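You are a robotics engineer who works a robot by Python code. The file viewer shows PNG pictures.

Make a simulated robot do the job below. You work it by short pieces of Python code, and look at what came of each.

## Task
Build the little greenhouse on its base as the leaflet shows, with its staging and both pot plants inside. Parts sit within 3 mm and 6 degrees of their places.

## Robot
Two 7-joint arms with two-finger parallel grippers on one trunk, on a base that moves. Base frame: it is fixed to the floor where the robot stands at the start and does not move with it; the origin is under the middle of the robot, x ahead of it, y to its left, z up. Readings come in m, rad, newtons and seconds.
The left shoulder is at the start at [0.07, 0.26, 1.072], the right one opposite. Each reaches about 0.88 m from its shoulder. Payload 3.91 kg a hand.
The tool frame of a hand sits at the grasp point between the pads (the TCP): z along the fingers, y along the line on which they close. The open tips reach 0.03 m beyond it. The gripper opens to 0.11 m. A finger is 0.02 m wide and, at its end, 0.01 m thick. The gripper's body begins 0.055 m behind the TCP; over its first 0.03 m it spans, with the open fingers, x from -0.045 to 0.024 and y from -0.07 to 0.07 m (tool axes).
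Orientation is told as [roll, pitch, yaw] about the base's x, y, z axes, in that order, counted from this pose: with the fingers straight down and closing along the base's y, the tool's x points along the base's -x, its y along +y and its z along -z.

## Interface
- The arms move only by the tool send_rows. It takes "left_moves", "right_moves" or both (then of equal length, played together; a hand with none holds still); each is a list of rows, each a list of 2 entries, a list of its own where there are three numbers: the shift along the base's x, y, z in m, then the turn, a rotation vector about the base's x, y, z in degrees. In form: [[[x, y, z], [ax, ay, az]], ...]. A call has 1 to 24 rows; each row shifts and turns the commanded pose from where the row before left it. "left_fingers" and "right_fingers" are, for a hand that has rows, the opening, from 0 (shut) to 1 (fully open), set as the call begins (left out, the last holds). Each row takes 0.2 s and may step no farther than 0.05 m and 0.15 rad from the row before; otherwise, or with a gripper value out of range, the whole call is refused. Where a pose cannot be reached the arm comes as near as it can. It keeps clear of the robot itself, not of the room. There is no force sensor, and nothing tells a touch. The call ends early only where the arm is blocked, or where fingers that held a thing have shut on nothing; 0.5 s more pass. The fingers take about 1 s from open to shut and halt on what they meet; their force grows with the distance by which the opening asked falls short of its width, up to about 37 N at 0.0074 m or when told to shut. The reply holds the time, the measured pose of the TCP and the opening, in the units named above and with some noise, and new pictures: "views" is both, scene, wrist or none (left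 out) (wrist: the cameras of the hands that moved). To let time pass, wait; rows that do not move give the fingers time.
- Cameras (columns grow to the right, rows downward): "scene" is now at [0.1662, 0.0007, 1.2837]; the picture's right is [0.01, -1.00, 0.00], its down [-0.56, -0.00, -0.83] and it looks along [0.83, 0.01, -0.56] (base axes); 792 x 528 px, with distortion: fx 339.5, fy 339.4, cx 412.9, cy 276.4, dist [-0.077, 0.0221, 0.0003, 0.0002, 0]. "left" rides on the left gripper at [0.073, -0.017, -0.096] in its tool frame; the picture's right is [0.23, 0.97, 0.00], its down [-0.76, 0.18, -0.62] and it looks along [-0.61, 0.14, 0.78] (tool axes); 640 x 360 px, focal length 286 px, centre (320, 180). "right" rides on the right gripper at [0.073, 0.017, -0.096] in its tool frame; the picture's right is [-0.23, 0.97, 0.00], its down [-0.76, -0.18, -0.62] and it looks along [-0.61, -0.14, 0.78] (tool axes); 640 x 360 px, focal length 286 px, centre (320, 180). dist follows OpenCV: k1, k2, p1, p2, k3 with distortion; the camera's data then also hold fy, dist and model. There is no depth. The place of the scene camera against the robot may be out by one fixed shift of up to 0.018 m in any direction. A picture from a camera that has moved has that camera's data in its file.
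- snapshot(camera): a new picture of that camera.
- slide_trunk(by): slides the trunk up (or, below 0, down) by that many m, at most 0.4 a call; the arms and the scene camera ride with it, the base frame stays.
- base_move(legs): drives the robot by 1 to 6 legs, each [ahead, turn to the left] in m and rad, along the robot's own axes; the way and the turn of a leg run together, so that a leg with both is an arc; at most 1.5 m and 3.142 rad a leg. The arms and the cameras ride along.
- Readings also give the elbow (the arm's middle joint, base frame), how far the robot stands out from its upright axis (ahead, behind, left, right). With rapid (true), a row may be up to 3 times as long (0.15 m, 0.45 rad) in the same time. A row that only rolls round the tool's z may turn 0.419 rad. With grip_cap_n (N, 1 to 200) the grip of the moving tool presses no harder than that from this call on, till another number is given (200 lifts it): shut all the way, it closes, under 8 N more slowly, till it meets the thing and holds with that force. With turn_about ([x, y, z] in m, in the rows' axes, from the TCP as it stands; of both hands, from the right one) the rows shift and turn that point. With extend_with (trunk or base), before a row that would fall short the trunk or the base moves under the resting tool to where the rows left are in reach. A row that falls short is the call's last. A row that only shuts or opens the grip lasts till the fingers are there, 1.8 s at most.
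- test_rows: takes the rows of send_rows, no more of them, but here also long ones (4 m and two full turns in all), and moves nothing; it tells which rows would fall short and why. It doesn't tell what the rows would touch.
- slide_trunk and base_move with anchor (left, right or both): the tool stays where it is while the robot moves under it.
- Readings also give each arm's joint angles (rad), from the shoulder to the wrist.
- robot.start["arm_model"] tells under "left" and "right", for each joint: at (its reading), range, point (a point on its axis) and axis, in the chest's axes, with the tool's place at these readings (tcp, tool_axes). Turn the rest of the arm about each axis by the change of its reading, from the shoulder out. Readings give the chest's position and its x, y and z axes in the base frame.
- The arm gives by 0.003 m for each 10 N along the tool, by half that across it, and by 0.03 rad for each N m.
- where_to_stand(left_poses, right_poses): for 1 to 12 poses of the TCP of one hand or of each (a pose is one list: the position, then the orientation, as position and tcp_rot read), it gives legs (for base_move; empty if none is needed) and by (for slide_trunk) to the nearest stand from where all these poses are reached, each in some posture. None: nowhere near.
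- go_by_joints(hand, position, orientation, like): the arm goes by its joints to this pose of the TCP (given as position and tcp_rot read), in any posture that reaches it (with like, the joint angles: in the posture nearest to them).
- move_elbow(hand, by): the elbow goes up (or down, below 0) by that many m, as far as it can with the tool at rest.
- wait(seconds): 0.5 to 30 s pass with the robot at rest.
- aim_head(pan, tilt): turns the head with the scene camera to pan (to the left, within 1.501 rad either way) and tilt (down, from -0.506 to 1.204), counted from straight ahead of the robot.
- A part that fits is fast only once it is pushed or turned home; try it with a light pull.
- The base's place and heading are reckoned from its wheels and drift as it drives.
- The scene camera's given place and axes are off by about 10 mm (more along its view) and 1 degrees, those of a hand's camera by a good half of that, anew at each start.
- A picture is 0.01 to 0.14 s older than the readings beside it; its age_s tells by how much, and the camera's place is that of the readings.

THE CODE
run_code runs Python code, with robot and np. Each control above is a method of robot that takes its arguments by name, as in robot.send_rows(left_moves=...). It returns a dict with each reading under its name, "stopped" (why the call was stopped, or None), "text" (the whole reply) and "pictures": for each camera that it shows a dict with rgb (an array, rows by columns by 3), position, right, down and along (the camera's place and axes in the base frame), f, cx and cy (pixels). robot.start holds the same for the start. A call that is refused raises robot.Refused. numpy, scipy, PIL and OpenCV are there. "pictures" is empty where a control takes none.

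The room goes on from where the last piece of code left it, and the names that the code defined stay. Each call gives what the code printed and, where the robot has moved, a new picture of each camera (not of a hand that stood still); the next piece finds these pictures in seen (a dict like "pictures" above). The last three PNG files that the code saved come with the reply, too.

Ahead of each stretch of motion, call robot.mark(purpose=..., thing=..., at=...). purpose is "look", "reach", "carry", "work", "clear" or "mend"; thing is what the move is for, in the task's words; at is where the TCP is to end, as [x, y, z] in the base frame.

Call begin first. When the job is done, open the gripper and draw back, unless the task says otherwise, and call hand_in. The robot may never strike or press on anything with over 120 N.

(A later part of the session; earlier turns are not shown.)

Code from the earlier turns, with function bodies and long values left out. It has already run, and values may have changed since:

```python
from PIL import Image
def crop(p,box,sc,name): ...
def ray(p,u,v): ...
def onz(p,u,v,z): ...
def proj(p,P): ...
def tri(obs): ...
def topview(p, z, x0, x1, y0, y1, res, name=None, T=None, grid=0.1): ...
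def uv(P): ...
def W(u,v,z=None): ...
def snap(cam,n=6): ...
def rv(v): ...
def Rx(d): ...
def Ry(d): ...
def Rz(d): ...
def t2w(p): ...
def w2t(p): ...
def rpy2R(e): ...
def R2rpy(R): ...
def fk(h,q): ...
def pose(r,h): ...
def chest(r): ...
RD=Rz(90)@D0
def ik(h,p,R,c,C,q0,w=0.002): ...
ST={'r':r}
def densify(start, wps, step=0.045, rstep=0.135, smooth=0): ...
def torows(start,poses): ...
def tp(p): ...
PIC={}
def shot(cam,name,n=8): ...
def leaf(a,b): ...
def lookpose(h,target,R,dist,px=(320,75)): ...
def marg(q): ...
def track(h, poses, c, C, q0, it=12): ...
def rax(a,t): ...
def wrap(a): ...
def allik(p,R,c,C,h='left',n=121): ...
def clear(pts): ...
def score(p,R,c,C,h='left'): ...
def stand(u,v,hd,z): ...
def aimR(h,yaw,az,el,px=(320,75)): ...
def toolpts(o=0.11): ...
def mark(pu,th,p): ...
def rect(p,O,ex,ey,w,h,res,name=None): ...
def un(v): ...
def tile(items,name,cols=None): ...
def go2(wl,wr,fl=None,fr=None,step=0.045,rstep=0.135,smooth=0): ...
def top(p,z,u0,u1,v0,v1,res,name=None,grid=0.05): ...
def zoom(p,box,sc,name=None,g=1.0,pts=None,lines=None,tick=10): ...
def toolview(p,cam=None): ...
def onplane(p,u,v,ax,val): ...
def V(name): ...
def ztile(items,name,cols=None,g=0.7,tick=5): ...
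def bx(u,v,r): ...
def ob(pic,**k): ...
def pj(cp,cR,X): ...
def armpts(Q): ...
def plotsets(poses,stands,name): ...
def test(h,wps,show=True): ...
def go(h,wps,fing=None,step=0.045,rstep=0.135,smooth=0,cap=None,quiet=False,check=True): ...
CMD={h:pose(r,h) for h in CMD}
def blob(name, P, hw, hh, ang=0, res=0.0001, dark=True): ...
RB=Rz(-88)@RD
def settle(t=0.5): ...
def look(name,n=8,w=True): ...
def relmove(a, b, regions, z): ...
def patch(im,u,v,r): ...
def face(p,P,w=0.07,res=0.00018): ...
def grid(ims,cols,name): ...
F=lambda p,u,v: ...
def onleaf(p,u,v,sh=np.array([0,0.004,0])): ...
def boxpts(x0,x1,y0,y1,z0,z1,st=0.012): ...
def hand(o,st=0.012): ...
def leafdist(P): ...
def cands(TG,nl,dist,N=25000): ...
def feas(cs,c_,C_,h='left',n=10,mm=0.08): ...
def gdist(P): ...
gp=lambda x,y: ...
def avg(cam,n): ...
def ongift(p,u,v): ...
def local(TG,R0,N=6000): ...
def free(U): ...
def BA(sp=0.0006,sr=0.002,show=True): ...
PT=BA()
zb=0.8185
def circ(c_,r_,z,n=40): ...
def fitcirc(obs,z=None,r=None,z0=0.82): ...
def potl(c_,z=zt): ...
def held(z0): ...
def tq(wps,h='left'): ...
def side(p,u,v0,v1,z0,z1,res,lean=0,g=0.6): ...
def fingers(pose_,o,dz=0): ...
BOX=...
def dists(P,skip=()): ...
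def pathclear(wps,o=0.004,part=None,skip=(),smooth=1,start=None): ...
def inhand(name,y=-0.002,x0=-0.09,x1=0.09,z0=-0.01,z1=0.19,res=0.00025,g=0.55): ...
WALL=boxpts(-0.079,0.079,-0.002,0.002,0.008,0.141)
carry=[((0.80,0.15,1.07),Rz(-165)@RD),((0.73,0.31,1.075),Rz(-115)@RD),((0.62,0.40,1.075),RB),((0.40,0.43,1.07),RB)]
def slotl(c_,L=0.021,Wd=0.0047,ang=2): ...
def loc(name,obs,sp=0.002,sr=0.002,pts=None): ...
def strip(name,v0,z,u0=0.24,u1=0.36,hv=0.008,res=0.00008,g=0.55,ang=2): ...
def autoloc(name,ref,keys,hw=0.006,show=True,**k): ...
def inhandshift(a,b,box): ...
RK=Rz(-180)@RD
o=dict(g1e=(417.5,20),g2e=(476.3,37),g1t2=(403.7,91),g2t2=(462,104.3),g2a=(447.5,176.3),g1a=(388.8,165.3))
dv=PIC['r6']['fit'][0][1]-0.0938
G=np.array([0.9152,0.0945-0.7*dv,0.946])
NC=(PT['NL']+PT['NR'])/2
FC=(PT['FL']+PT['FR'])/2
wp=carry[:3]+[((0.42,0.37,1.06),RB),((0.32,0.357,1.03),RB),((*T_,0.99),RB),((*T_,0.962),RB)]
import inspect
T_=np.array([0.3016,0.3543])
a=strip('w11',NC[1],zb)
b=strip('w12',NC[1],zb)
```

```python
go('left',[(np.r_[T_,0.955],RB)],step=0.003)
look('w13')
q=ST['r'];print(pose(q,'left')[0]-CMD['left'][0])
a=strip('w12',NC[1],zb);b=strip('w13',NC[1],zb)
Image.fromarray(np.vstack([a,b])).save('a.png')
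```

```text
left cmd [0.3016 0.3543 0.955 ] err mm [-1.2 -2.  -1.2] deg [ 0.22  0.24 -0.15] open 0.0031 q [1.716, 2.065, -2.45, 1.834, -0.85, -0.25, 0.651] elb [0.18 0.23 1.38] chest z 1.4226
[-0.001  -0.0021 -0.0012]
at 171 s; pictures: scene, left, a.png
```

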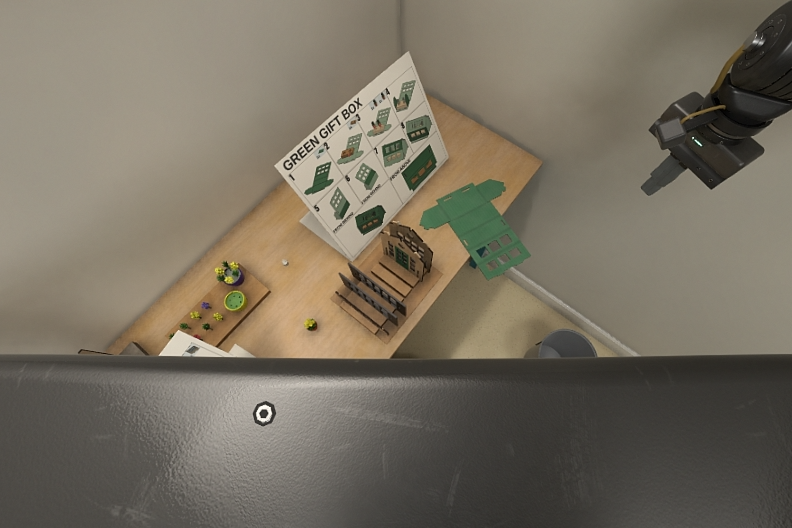

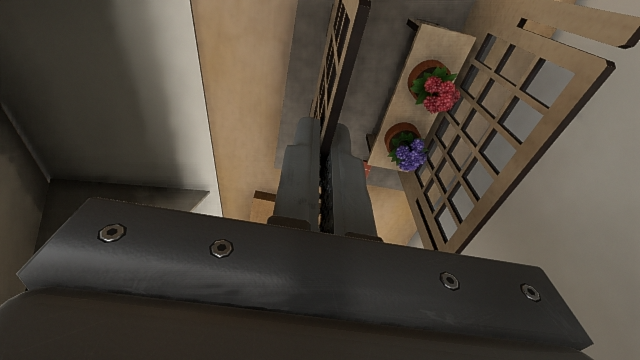

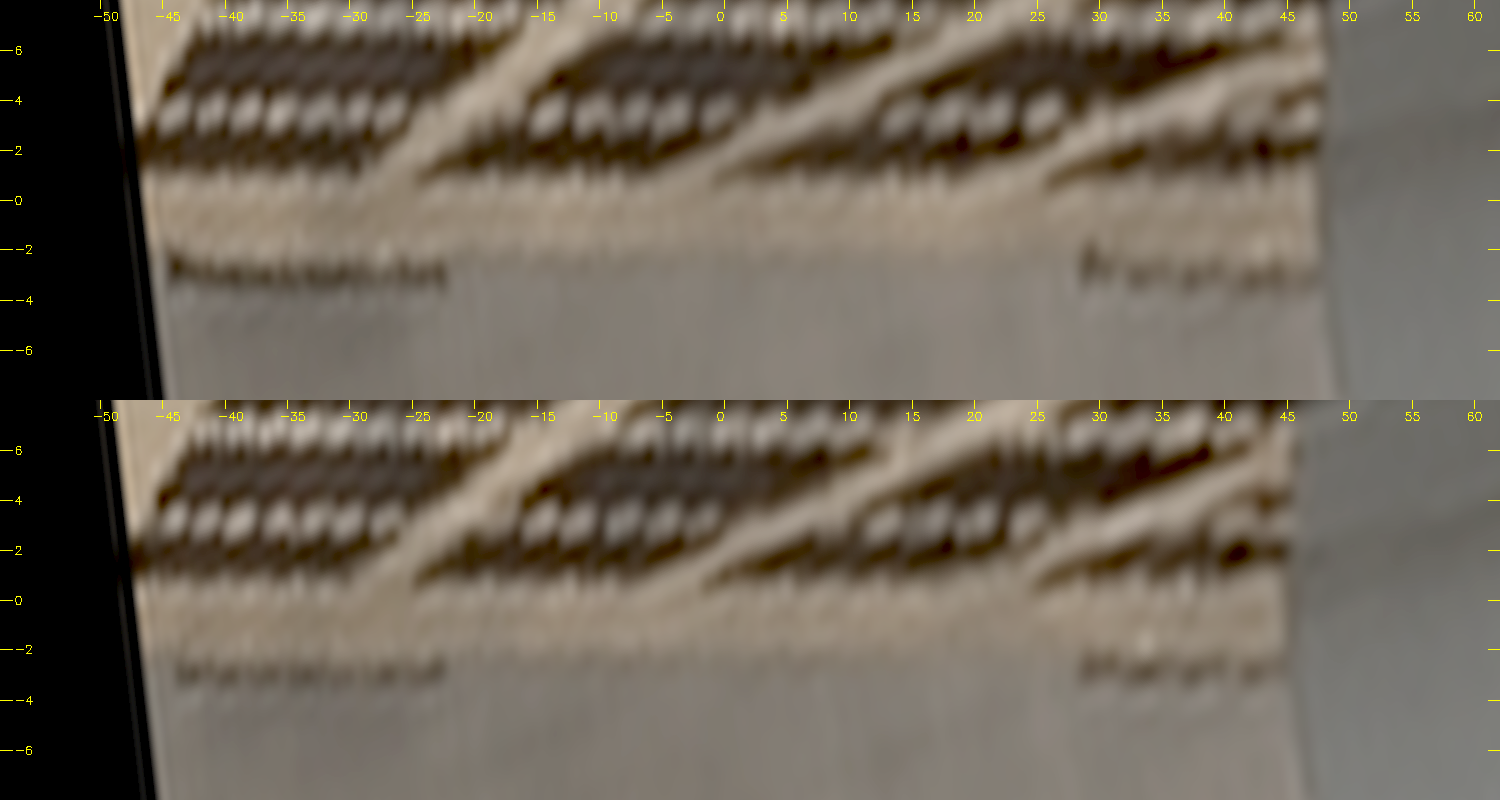

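```python
mark('work','second side wall',np.r_[T_,0.944])
go('left',[(np.r_[T_,0.944],RB)],step=0.003)
look('w14')
q=ST['r'];print(pose(q,'left')[0]-CMD['left'][0])
a=strip('w13',NC[1],zb);b=strip('w14',NC[1],zb)
Image.fromarray(np.vstack([a,b])).save('a.png')
zoom(V('w14'),(240,0,440,160),6,'b.png',g=0.6)
```

```text
left cmd [0.3016 0.3543 0.944 ] err mm [-0.6 -1.3  2.8] deg [ 0.33  0.41 -0.04] open 0.0033 q [1.738, 2.054, -2.492, 1.82, -0.826, -0.258, 0.649] elb [0.18 0.23 1.37] chest z 1.4218
[-0.0006 -0.0012  0.0028]
at 173 s; pictures: scene, left, a.png, b.png
```

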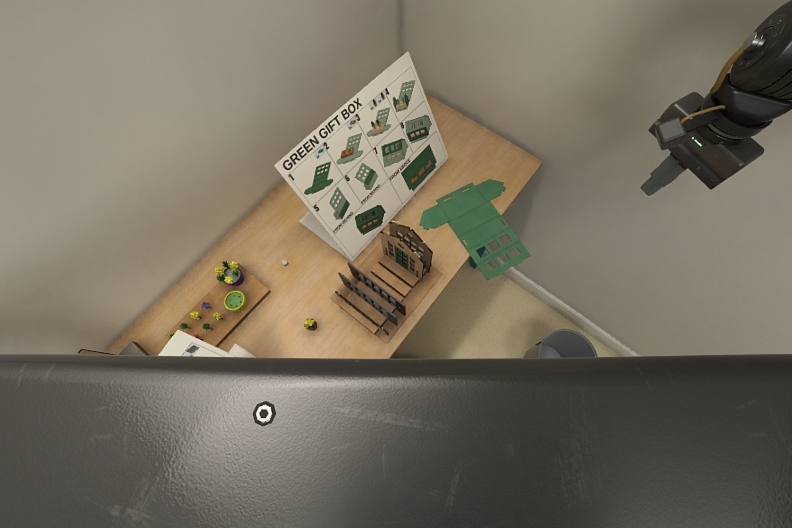

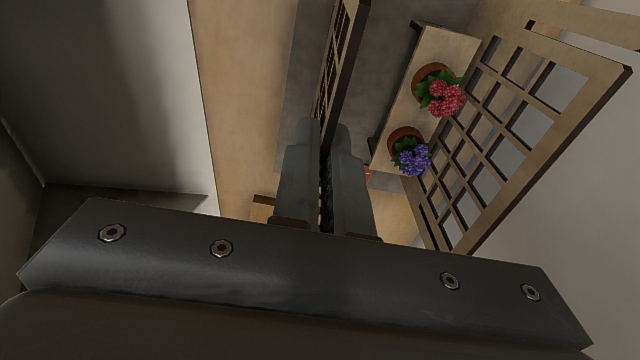

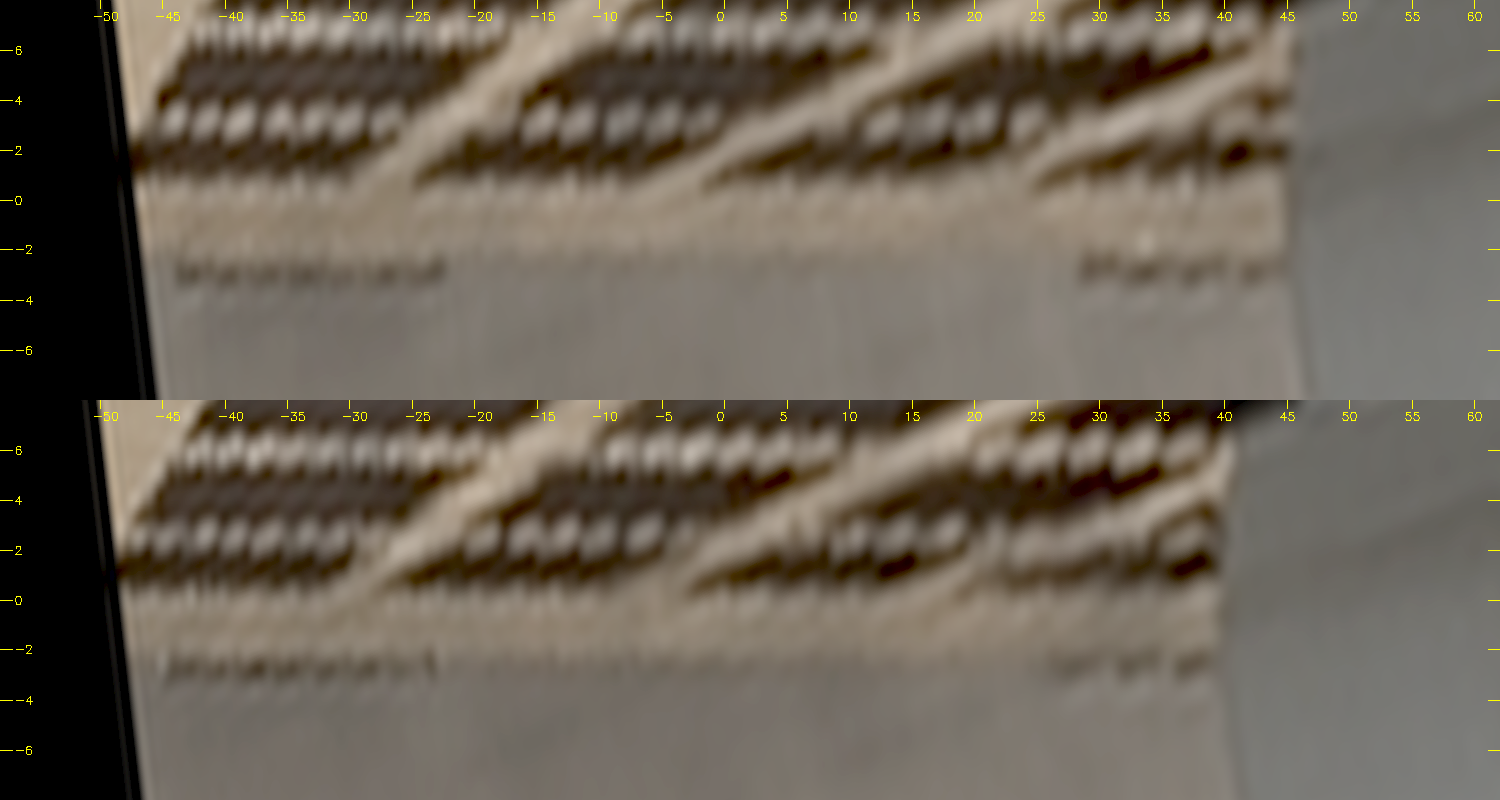

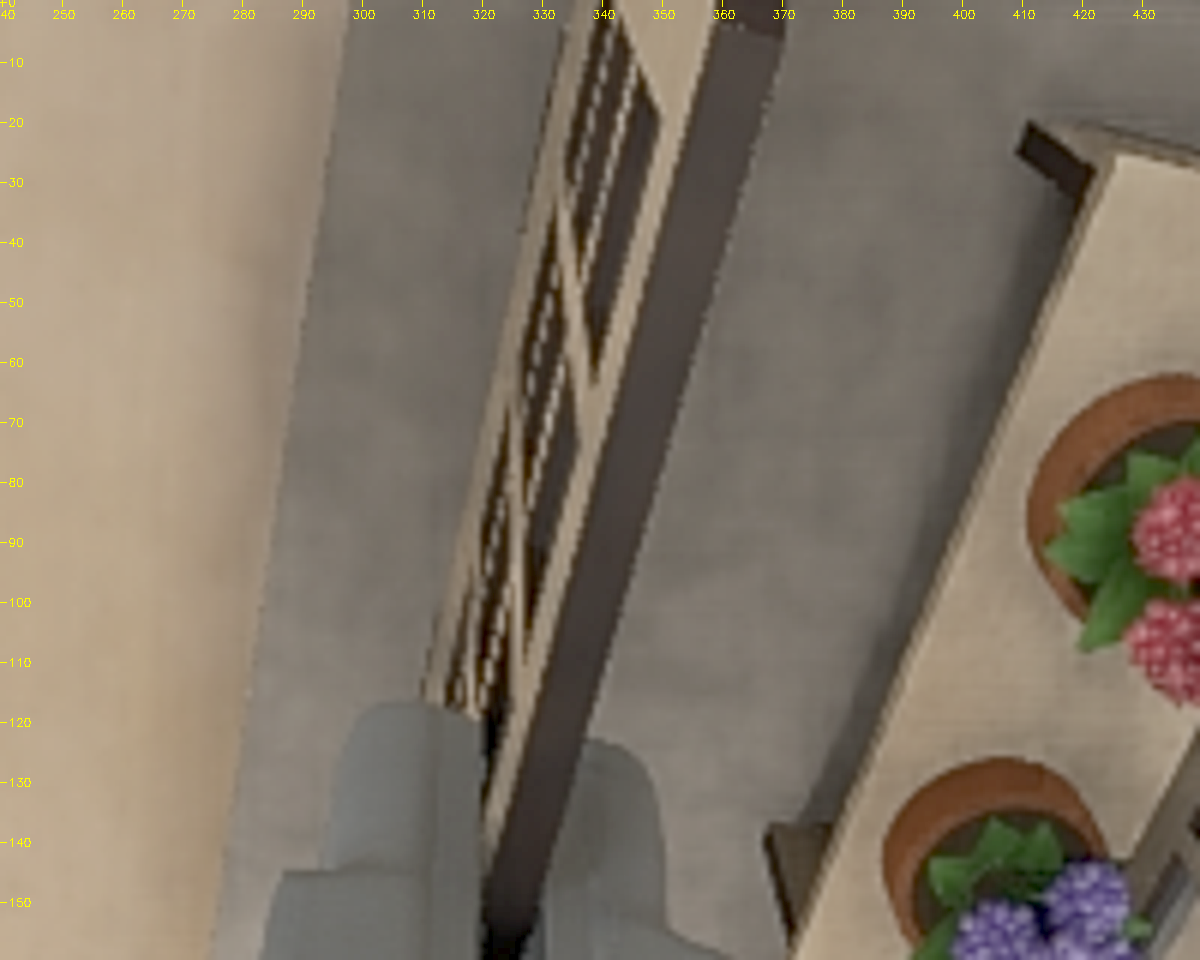

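```python
mark('clear','second side wall',np.r_[T_,1.0])
go('left',[(np.r_[T_,0.947],RB)],fing=0.03)
print(ST['r']['left_opening'])
if ST['r']['left_opening']>0.02:
    go('left',[(np.r_[T_,0.985],RB),(np.array([0.305,0.375,1.03]),RB)],smooth=1)
    look('w15')
    zoom(V('w15'),(200,0,640,260),3,'a.png',g=0.7,tick=20)
print(list(PIC.keys()))
import os;print([f for f in os.listdir('.')])
```

```text
left cmd [0.3016 0.3543 0.947 ] err mm [ 0.5 -0.5 -0.8] deg [ 0.11  0.06 -0.1 ] open 0.0302 q [1.74, 2.053, -2.498, 1.817, -0.824, -0.25, 0.648] elb [0.18 0.23 1.37] chest z 1.4224
0.0302
left cmd [0.305 0.375 1.03 ] err mm [ 1.2  1.3 -1.7] deg [0.06 0.   0.02] open 0.0302 q [1.56, 2.087, -2.08, 1.927, -1.077, -0.169, 0.74] elb [0.17 0.22 1.41] chest z 1.4195
['p3scene', 'p3left', 'p3right', 'leaf1', 'leaf2', 'sc4', 'up1', 's1', 'sc5', 's2', 's3', 'sc6', 's4', 's5', 'b1', 'b2', 'b3', 'b4', 'b5', 'b6', 'b7', 'b8', 'b9', 'b10', 'b11', 'b12', 'b13', 'b14', 'b15', 'p1', 'P0l', 'sc7', 'g1', 'g2', 'leaf3', 'p2', 'p3', 'p4', 'p5', 'p6', 'p7', 'r1', 'r2', 'r3', 'r4', 'r5', 'sc8', 'w1', 'w2', 'w3', 'w4', 'w5', 'w6', 'w7', 'w8', 'w9', 'w10', 'r6', 'r7', 'w11', 'w12', 'w13', 'w14', 'w15']
['now.json', '.link', '.new', 'a.png', '.mark', 'c.png', '.shown', 'printed.txt', 'pics', 'b.png']
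at 175 s; pictures: scene, left, a.png
```

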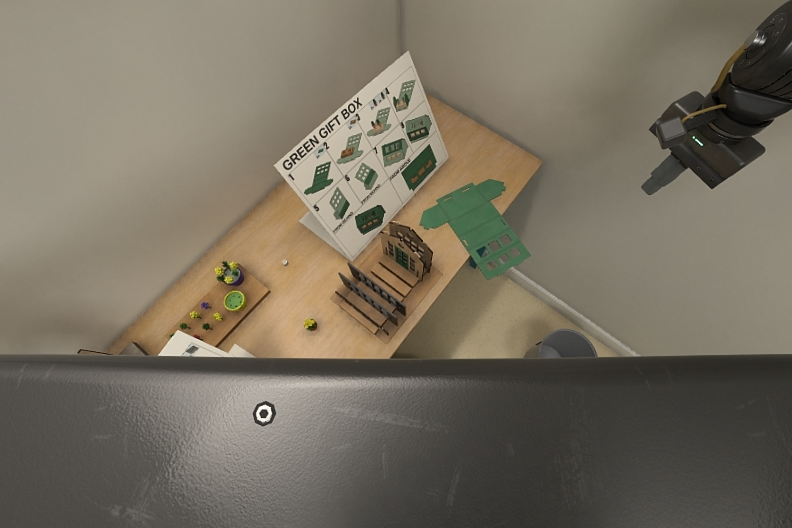

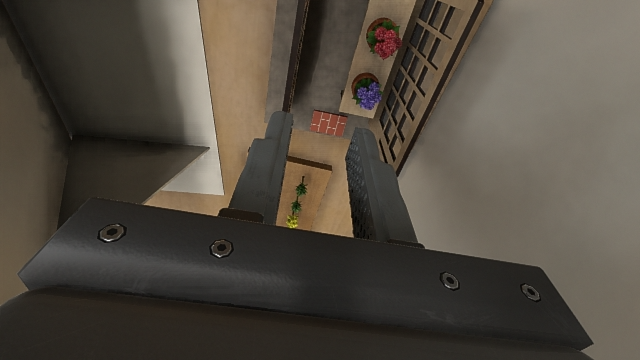

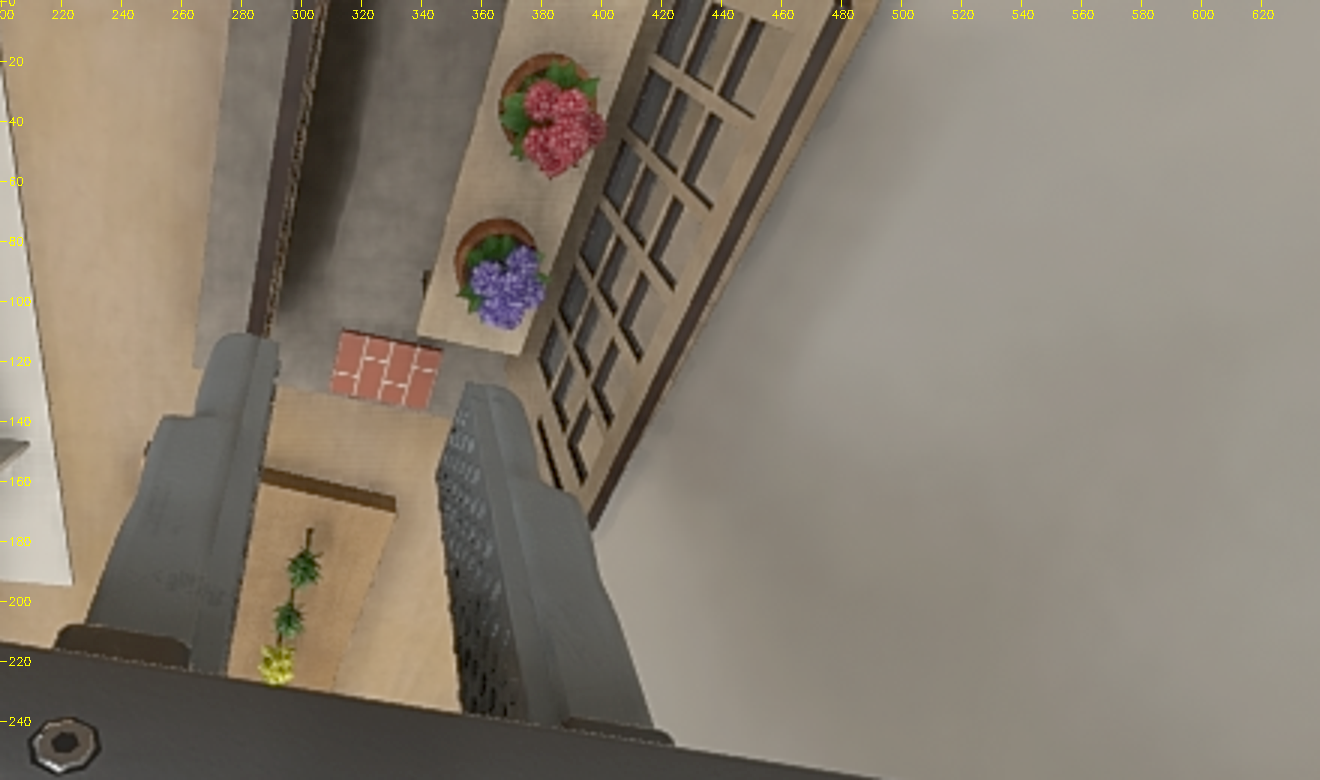

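```python
for k in ['leaf1','leaf2','leaf3']: print(k,PIC[k]['rgb'].shape,PIC[k]['cam'])
Image.fromarray(np.vstack([np.array(Image.fromarray(PIC[k]['rgb']).resize((1280,720),Image.BICUBIC)) for k in ['leaf1','leaf2']])).save('a.png')
Image.fromarray(PIC['leaf3']['rgb']).resize((1920,1080),Image.BICUBIC).save('b.png')
Image.fromarray(np.vstack([np.hstack([PIC[k]['rgb'] for k in ks]) for ks in (['r1','r2'],['r3','r4'],['r5','r6'],['r7','w15'])])).save('c.png')
```

```text
leaf1 (360, 640, 3) left
leaf2 (360, 640, 3) left
leaf3 (360, 640, 3) left
at 175 s; pictures: a.png, b.png, c.png
```

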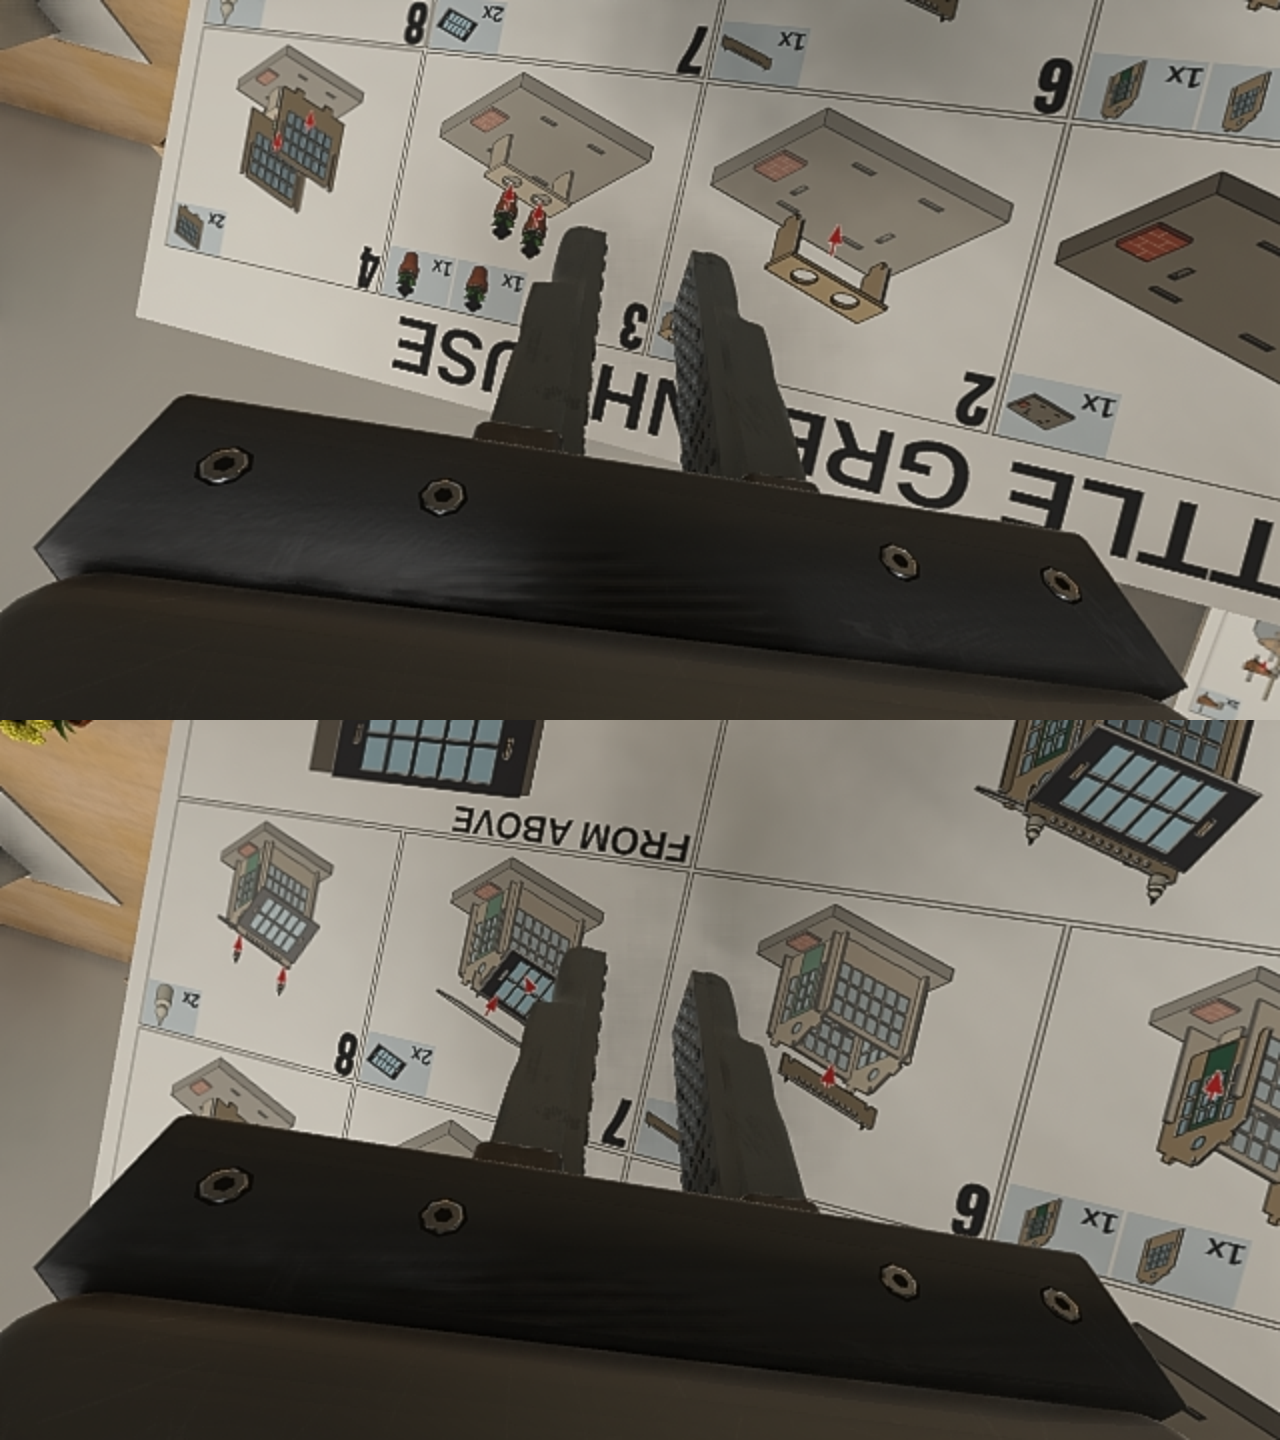

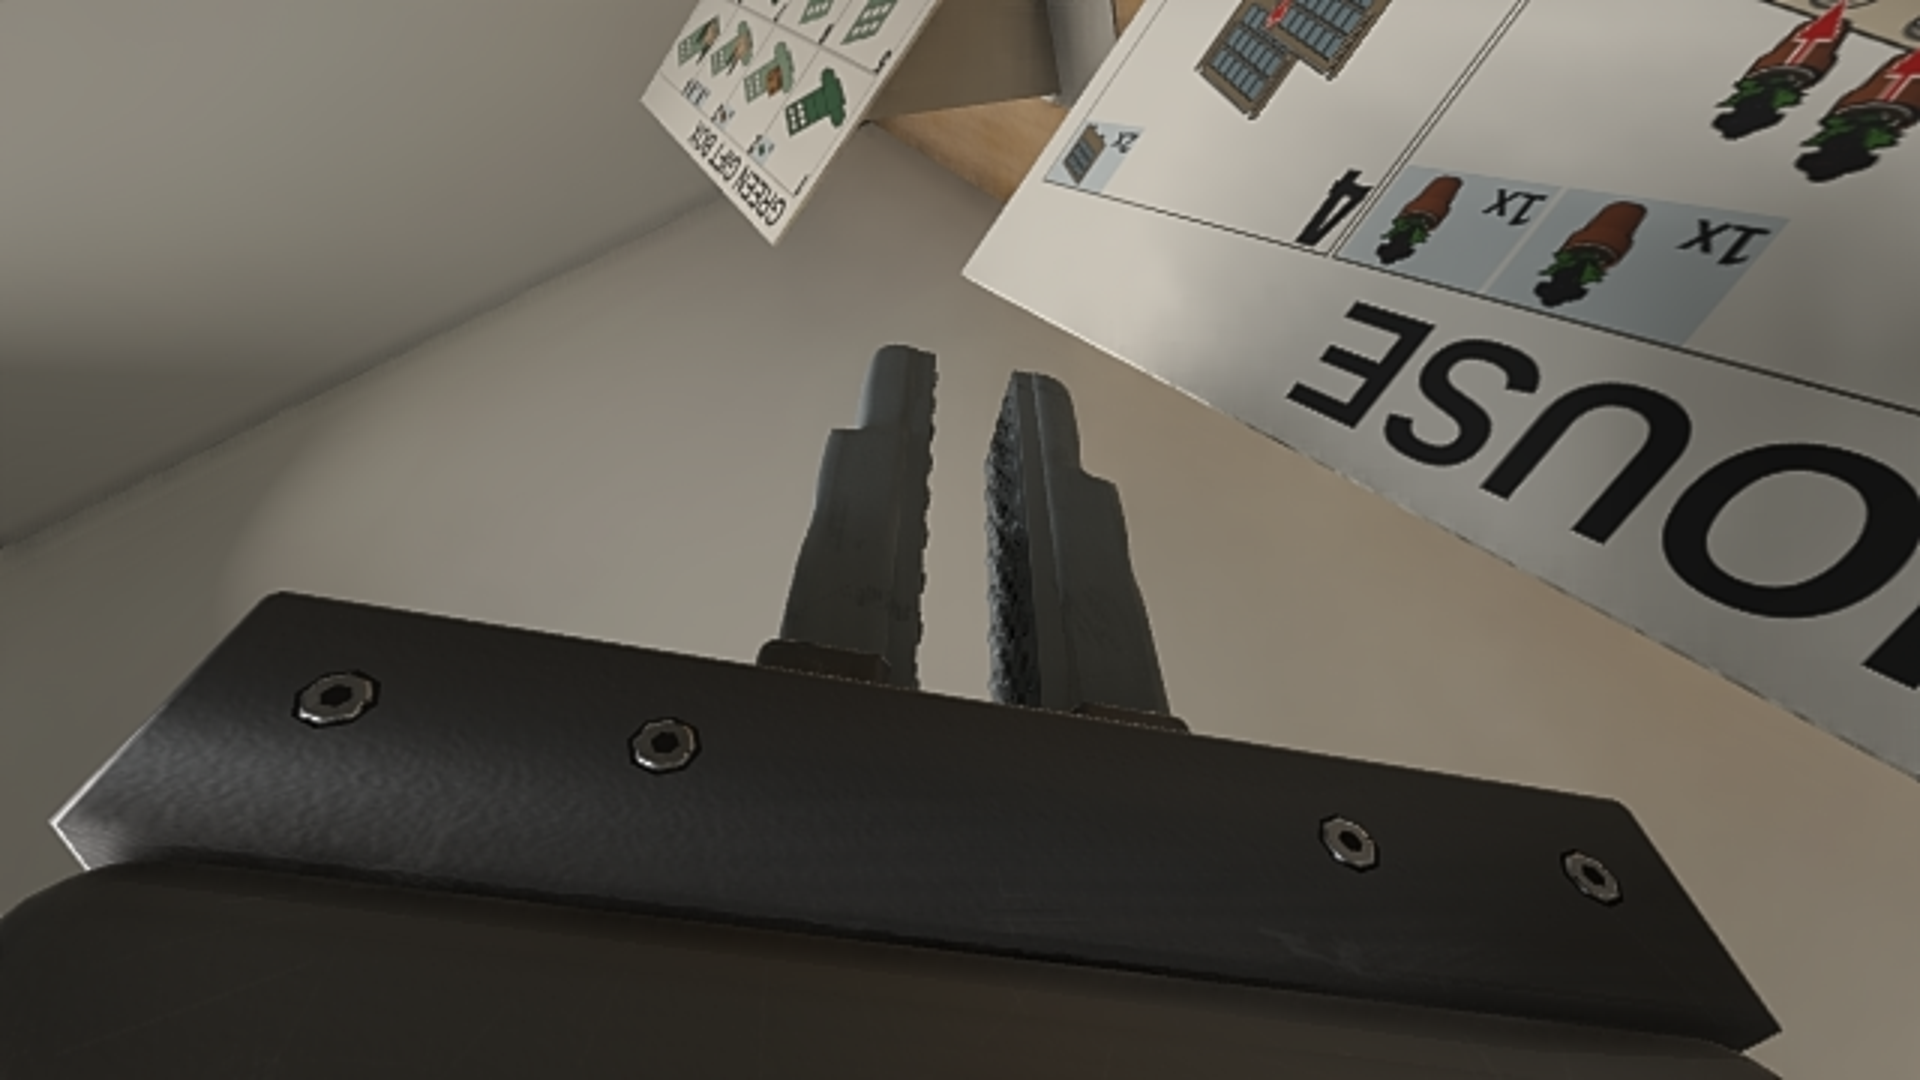

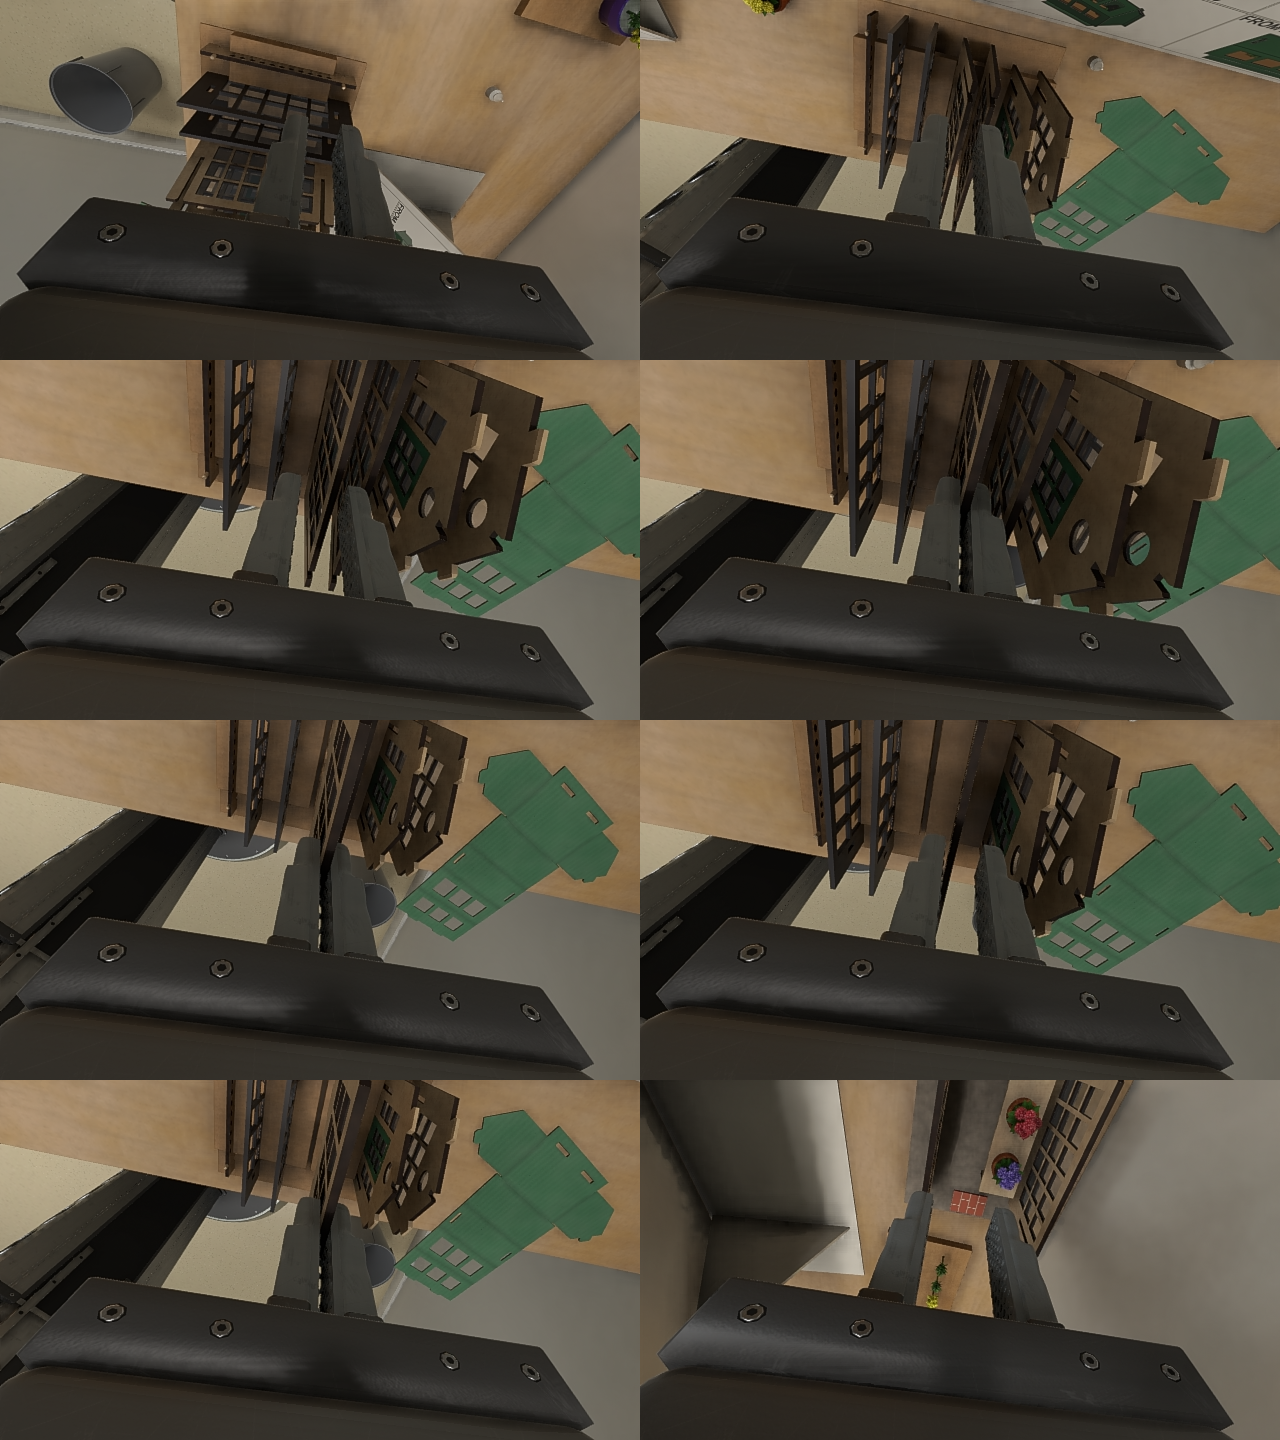

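```python
shot('scene','sc9',12)
p=PIC['sc9'];print(p['position'],p.keys())
zoom(p,(320,200,460,350),8,'a.png',g=0.7)
Image.fromarray(side(p,0.946,0.0,0.2,0.79,0.99,0.0002)).save('b.png')
```

```text
[ 0.7104 -0.1251  1.5749] dict_keys(['position', 'right', 'down', 'along', 'f', 'cx', 'cy', 'fy', 'dist', 'model', 'age_s', 'rgb', 'read', 'cam', 'r'])
at 175 s; pictures: a.png, b.png
```

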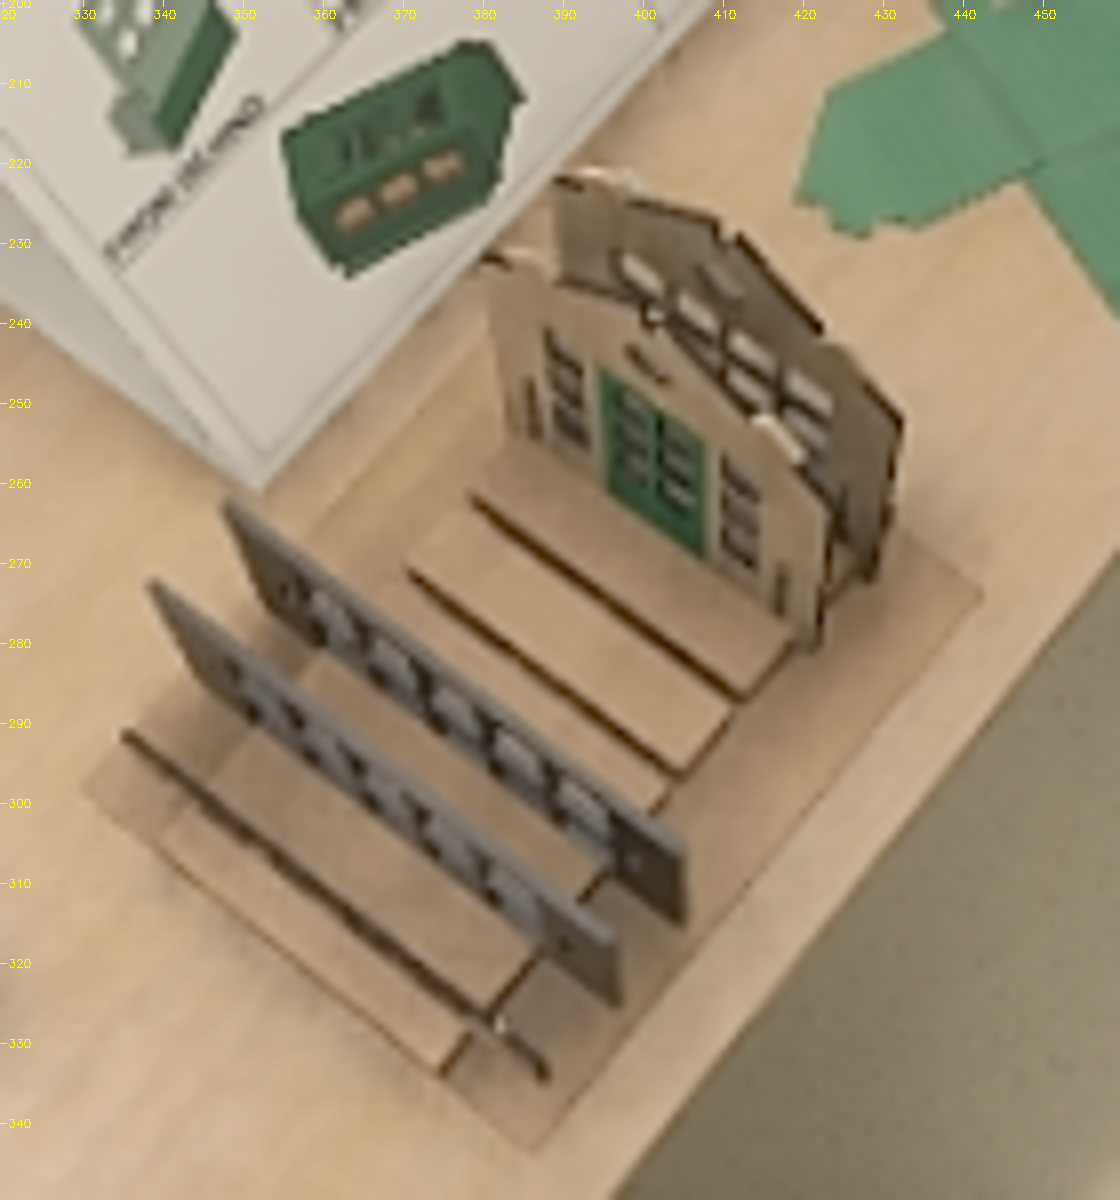

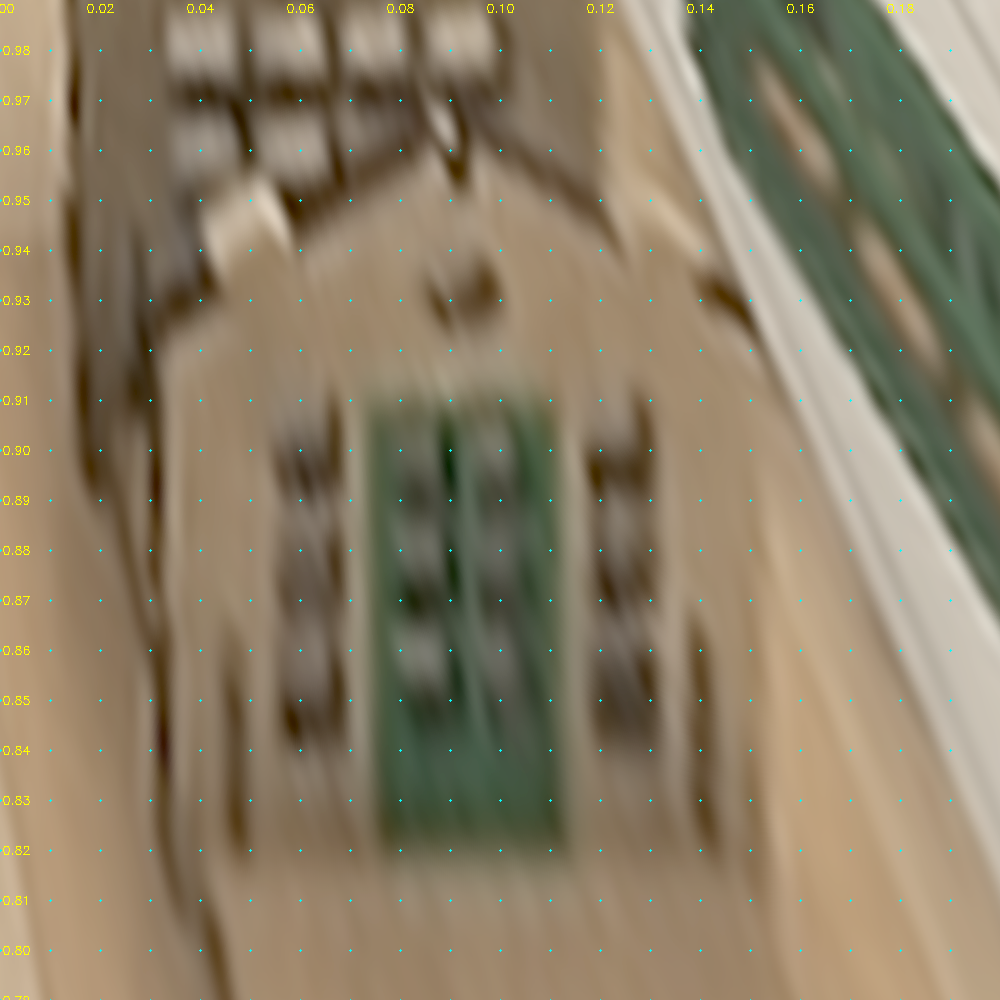

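```python
BOX['nwall']=(0.22,0.38,0.349,0.360,0.8,0.94)
RG_=Rz(2)@RD
Y=lambda a:Rz(a)@RD
GAB=boxpts(-0.06,0.06,-0.002,0.002,0.03,0.161)
w1=[(np.array([0.45,0.41,1.06]),RB),(np.array([0.64,0.38,1.07]),RB),(np.array([0.75,0.28,1.07]),Y(-125)),(np.array([0.87,0.15,1.06]),Y(-170)),(np.array([0.977,0.096,1.025]),RK)]
print(tq(w1));pathclear(w1,0.022)
w2=[(np.array([0.977,0.096,0.966]),RK),(np.array([0.977,0.096,1.14]),RK),(np.array([0.90,0.12,1.14]),RK),(np.array([0.80,0.17,1.12]),Y(-160)),(np.array([0.73,0.31,1.105]),Y(-115)),(np.array([0.62,0.40,1.105]),Y(-75)),(np.array([0.42,0.41,1.115]),Y(-25)),(np.array([0.232,0.40,1.125]),RG_),(np.array([0.232,0.40,0.979]),RG_)]
print(tq(w1+w2))
pathclear(w2[2:-1],0.004,GAB,skip=('gab2',),start=w2[1])
for ya in (-178,):
    w3=w2[:5]+[(np.array([0.62,0.39,1.105]),Y(-115)),(np.array([0.42,0.40,1.115]),Y(-150)),(np.array([0.232,0.40,1.125]),Y(ya)),(np.array([0.232,0.40,0.979]),Y(ya))]
    print(tq(w1+w3));pathclear(w3[2:-1],0.004,GAB,skip=('gab2',),start=w3[1])
```

```text
ok
  clear gab2 20.0 at [0.977 0.096 1.025]
  clear gab1 27.7 at [0.977 0.096 1.025]
  clear wall 60.9 at [0.467 0.405 1.06 ]
  clear nwall 61.9 at [0.314 0.377 1.032]
ok
  clear gab1 10.8 at [0.949 0.105 1.14 ]
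  clear nwall 15.0 at [0.401 0.409 1.116]
  clear fwall 17.1 at [0.361 0.407 1.118]
  clear vase 34.0 at [0.66  0.367 1.105]
ok
  clear gab1 10.7 at [0.949 0.105 1.14 ]
  clear fwall 15.0 at [0.401 0.4   1.116]
  clear nwall 17.1 at [0.361 0.4   1.118]
  clear wall 21.9 at [0.232 0.4   1.125]
at 175 s; pictures: scene
```

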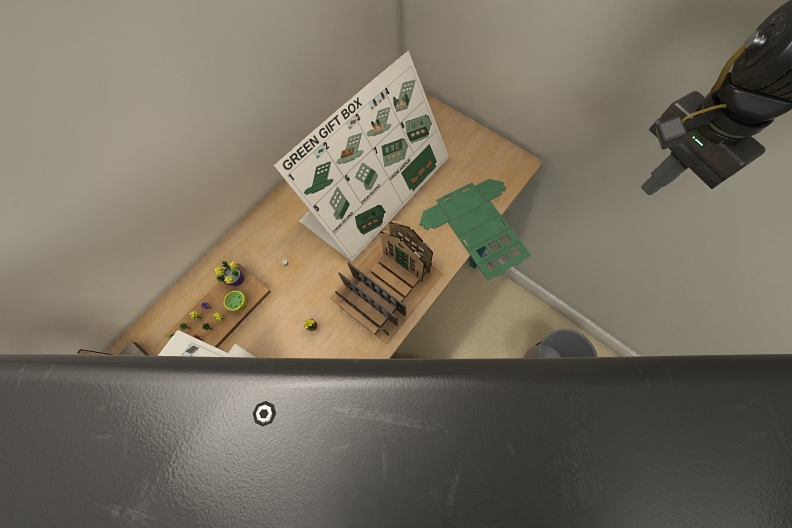

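```python
mark('reach','window gable',[0.977,0.096,0.966])
go('left',w1,fing=0.022,smooth=1)
look('r8')
zoom(V('r8'),(180,0,480,230),5,'a.png',g=0.55)
```

```text
left cmd [0.977 0.096 1.025] err mm [-1.6 -0.3 -1.7] deg [ 0.   -0.06  0.06] open 0.0221 q [1.51, -0.026, -1.986, 1.566, -1.159, -0.059, 0.93] elb [0.83 0.25 1.39] chest z 1.4214
at 181 s; pictures: scene, left, a.png
```

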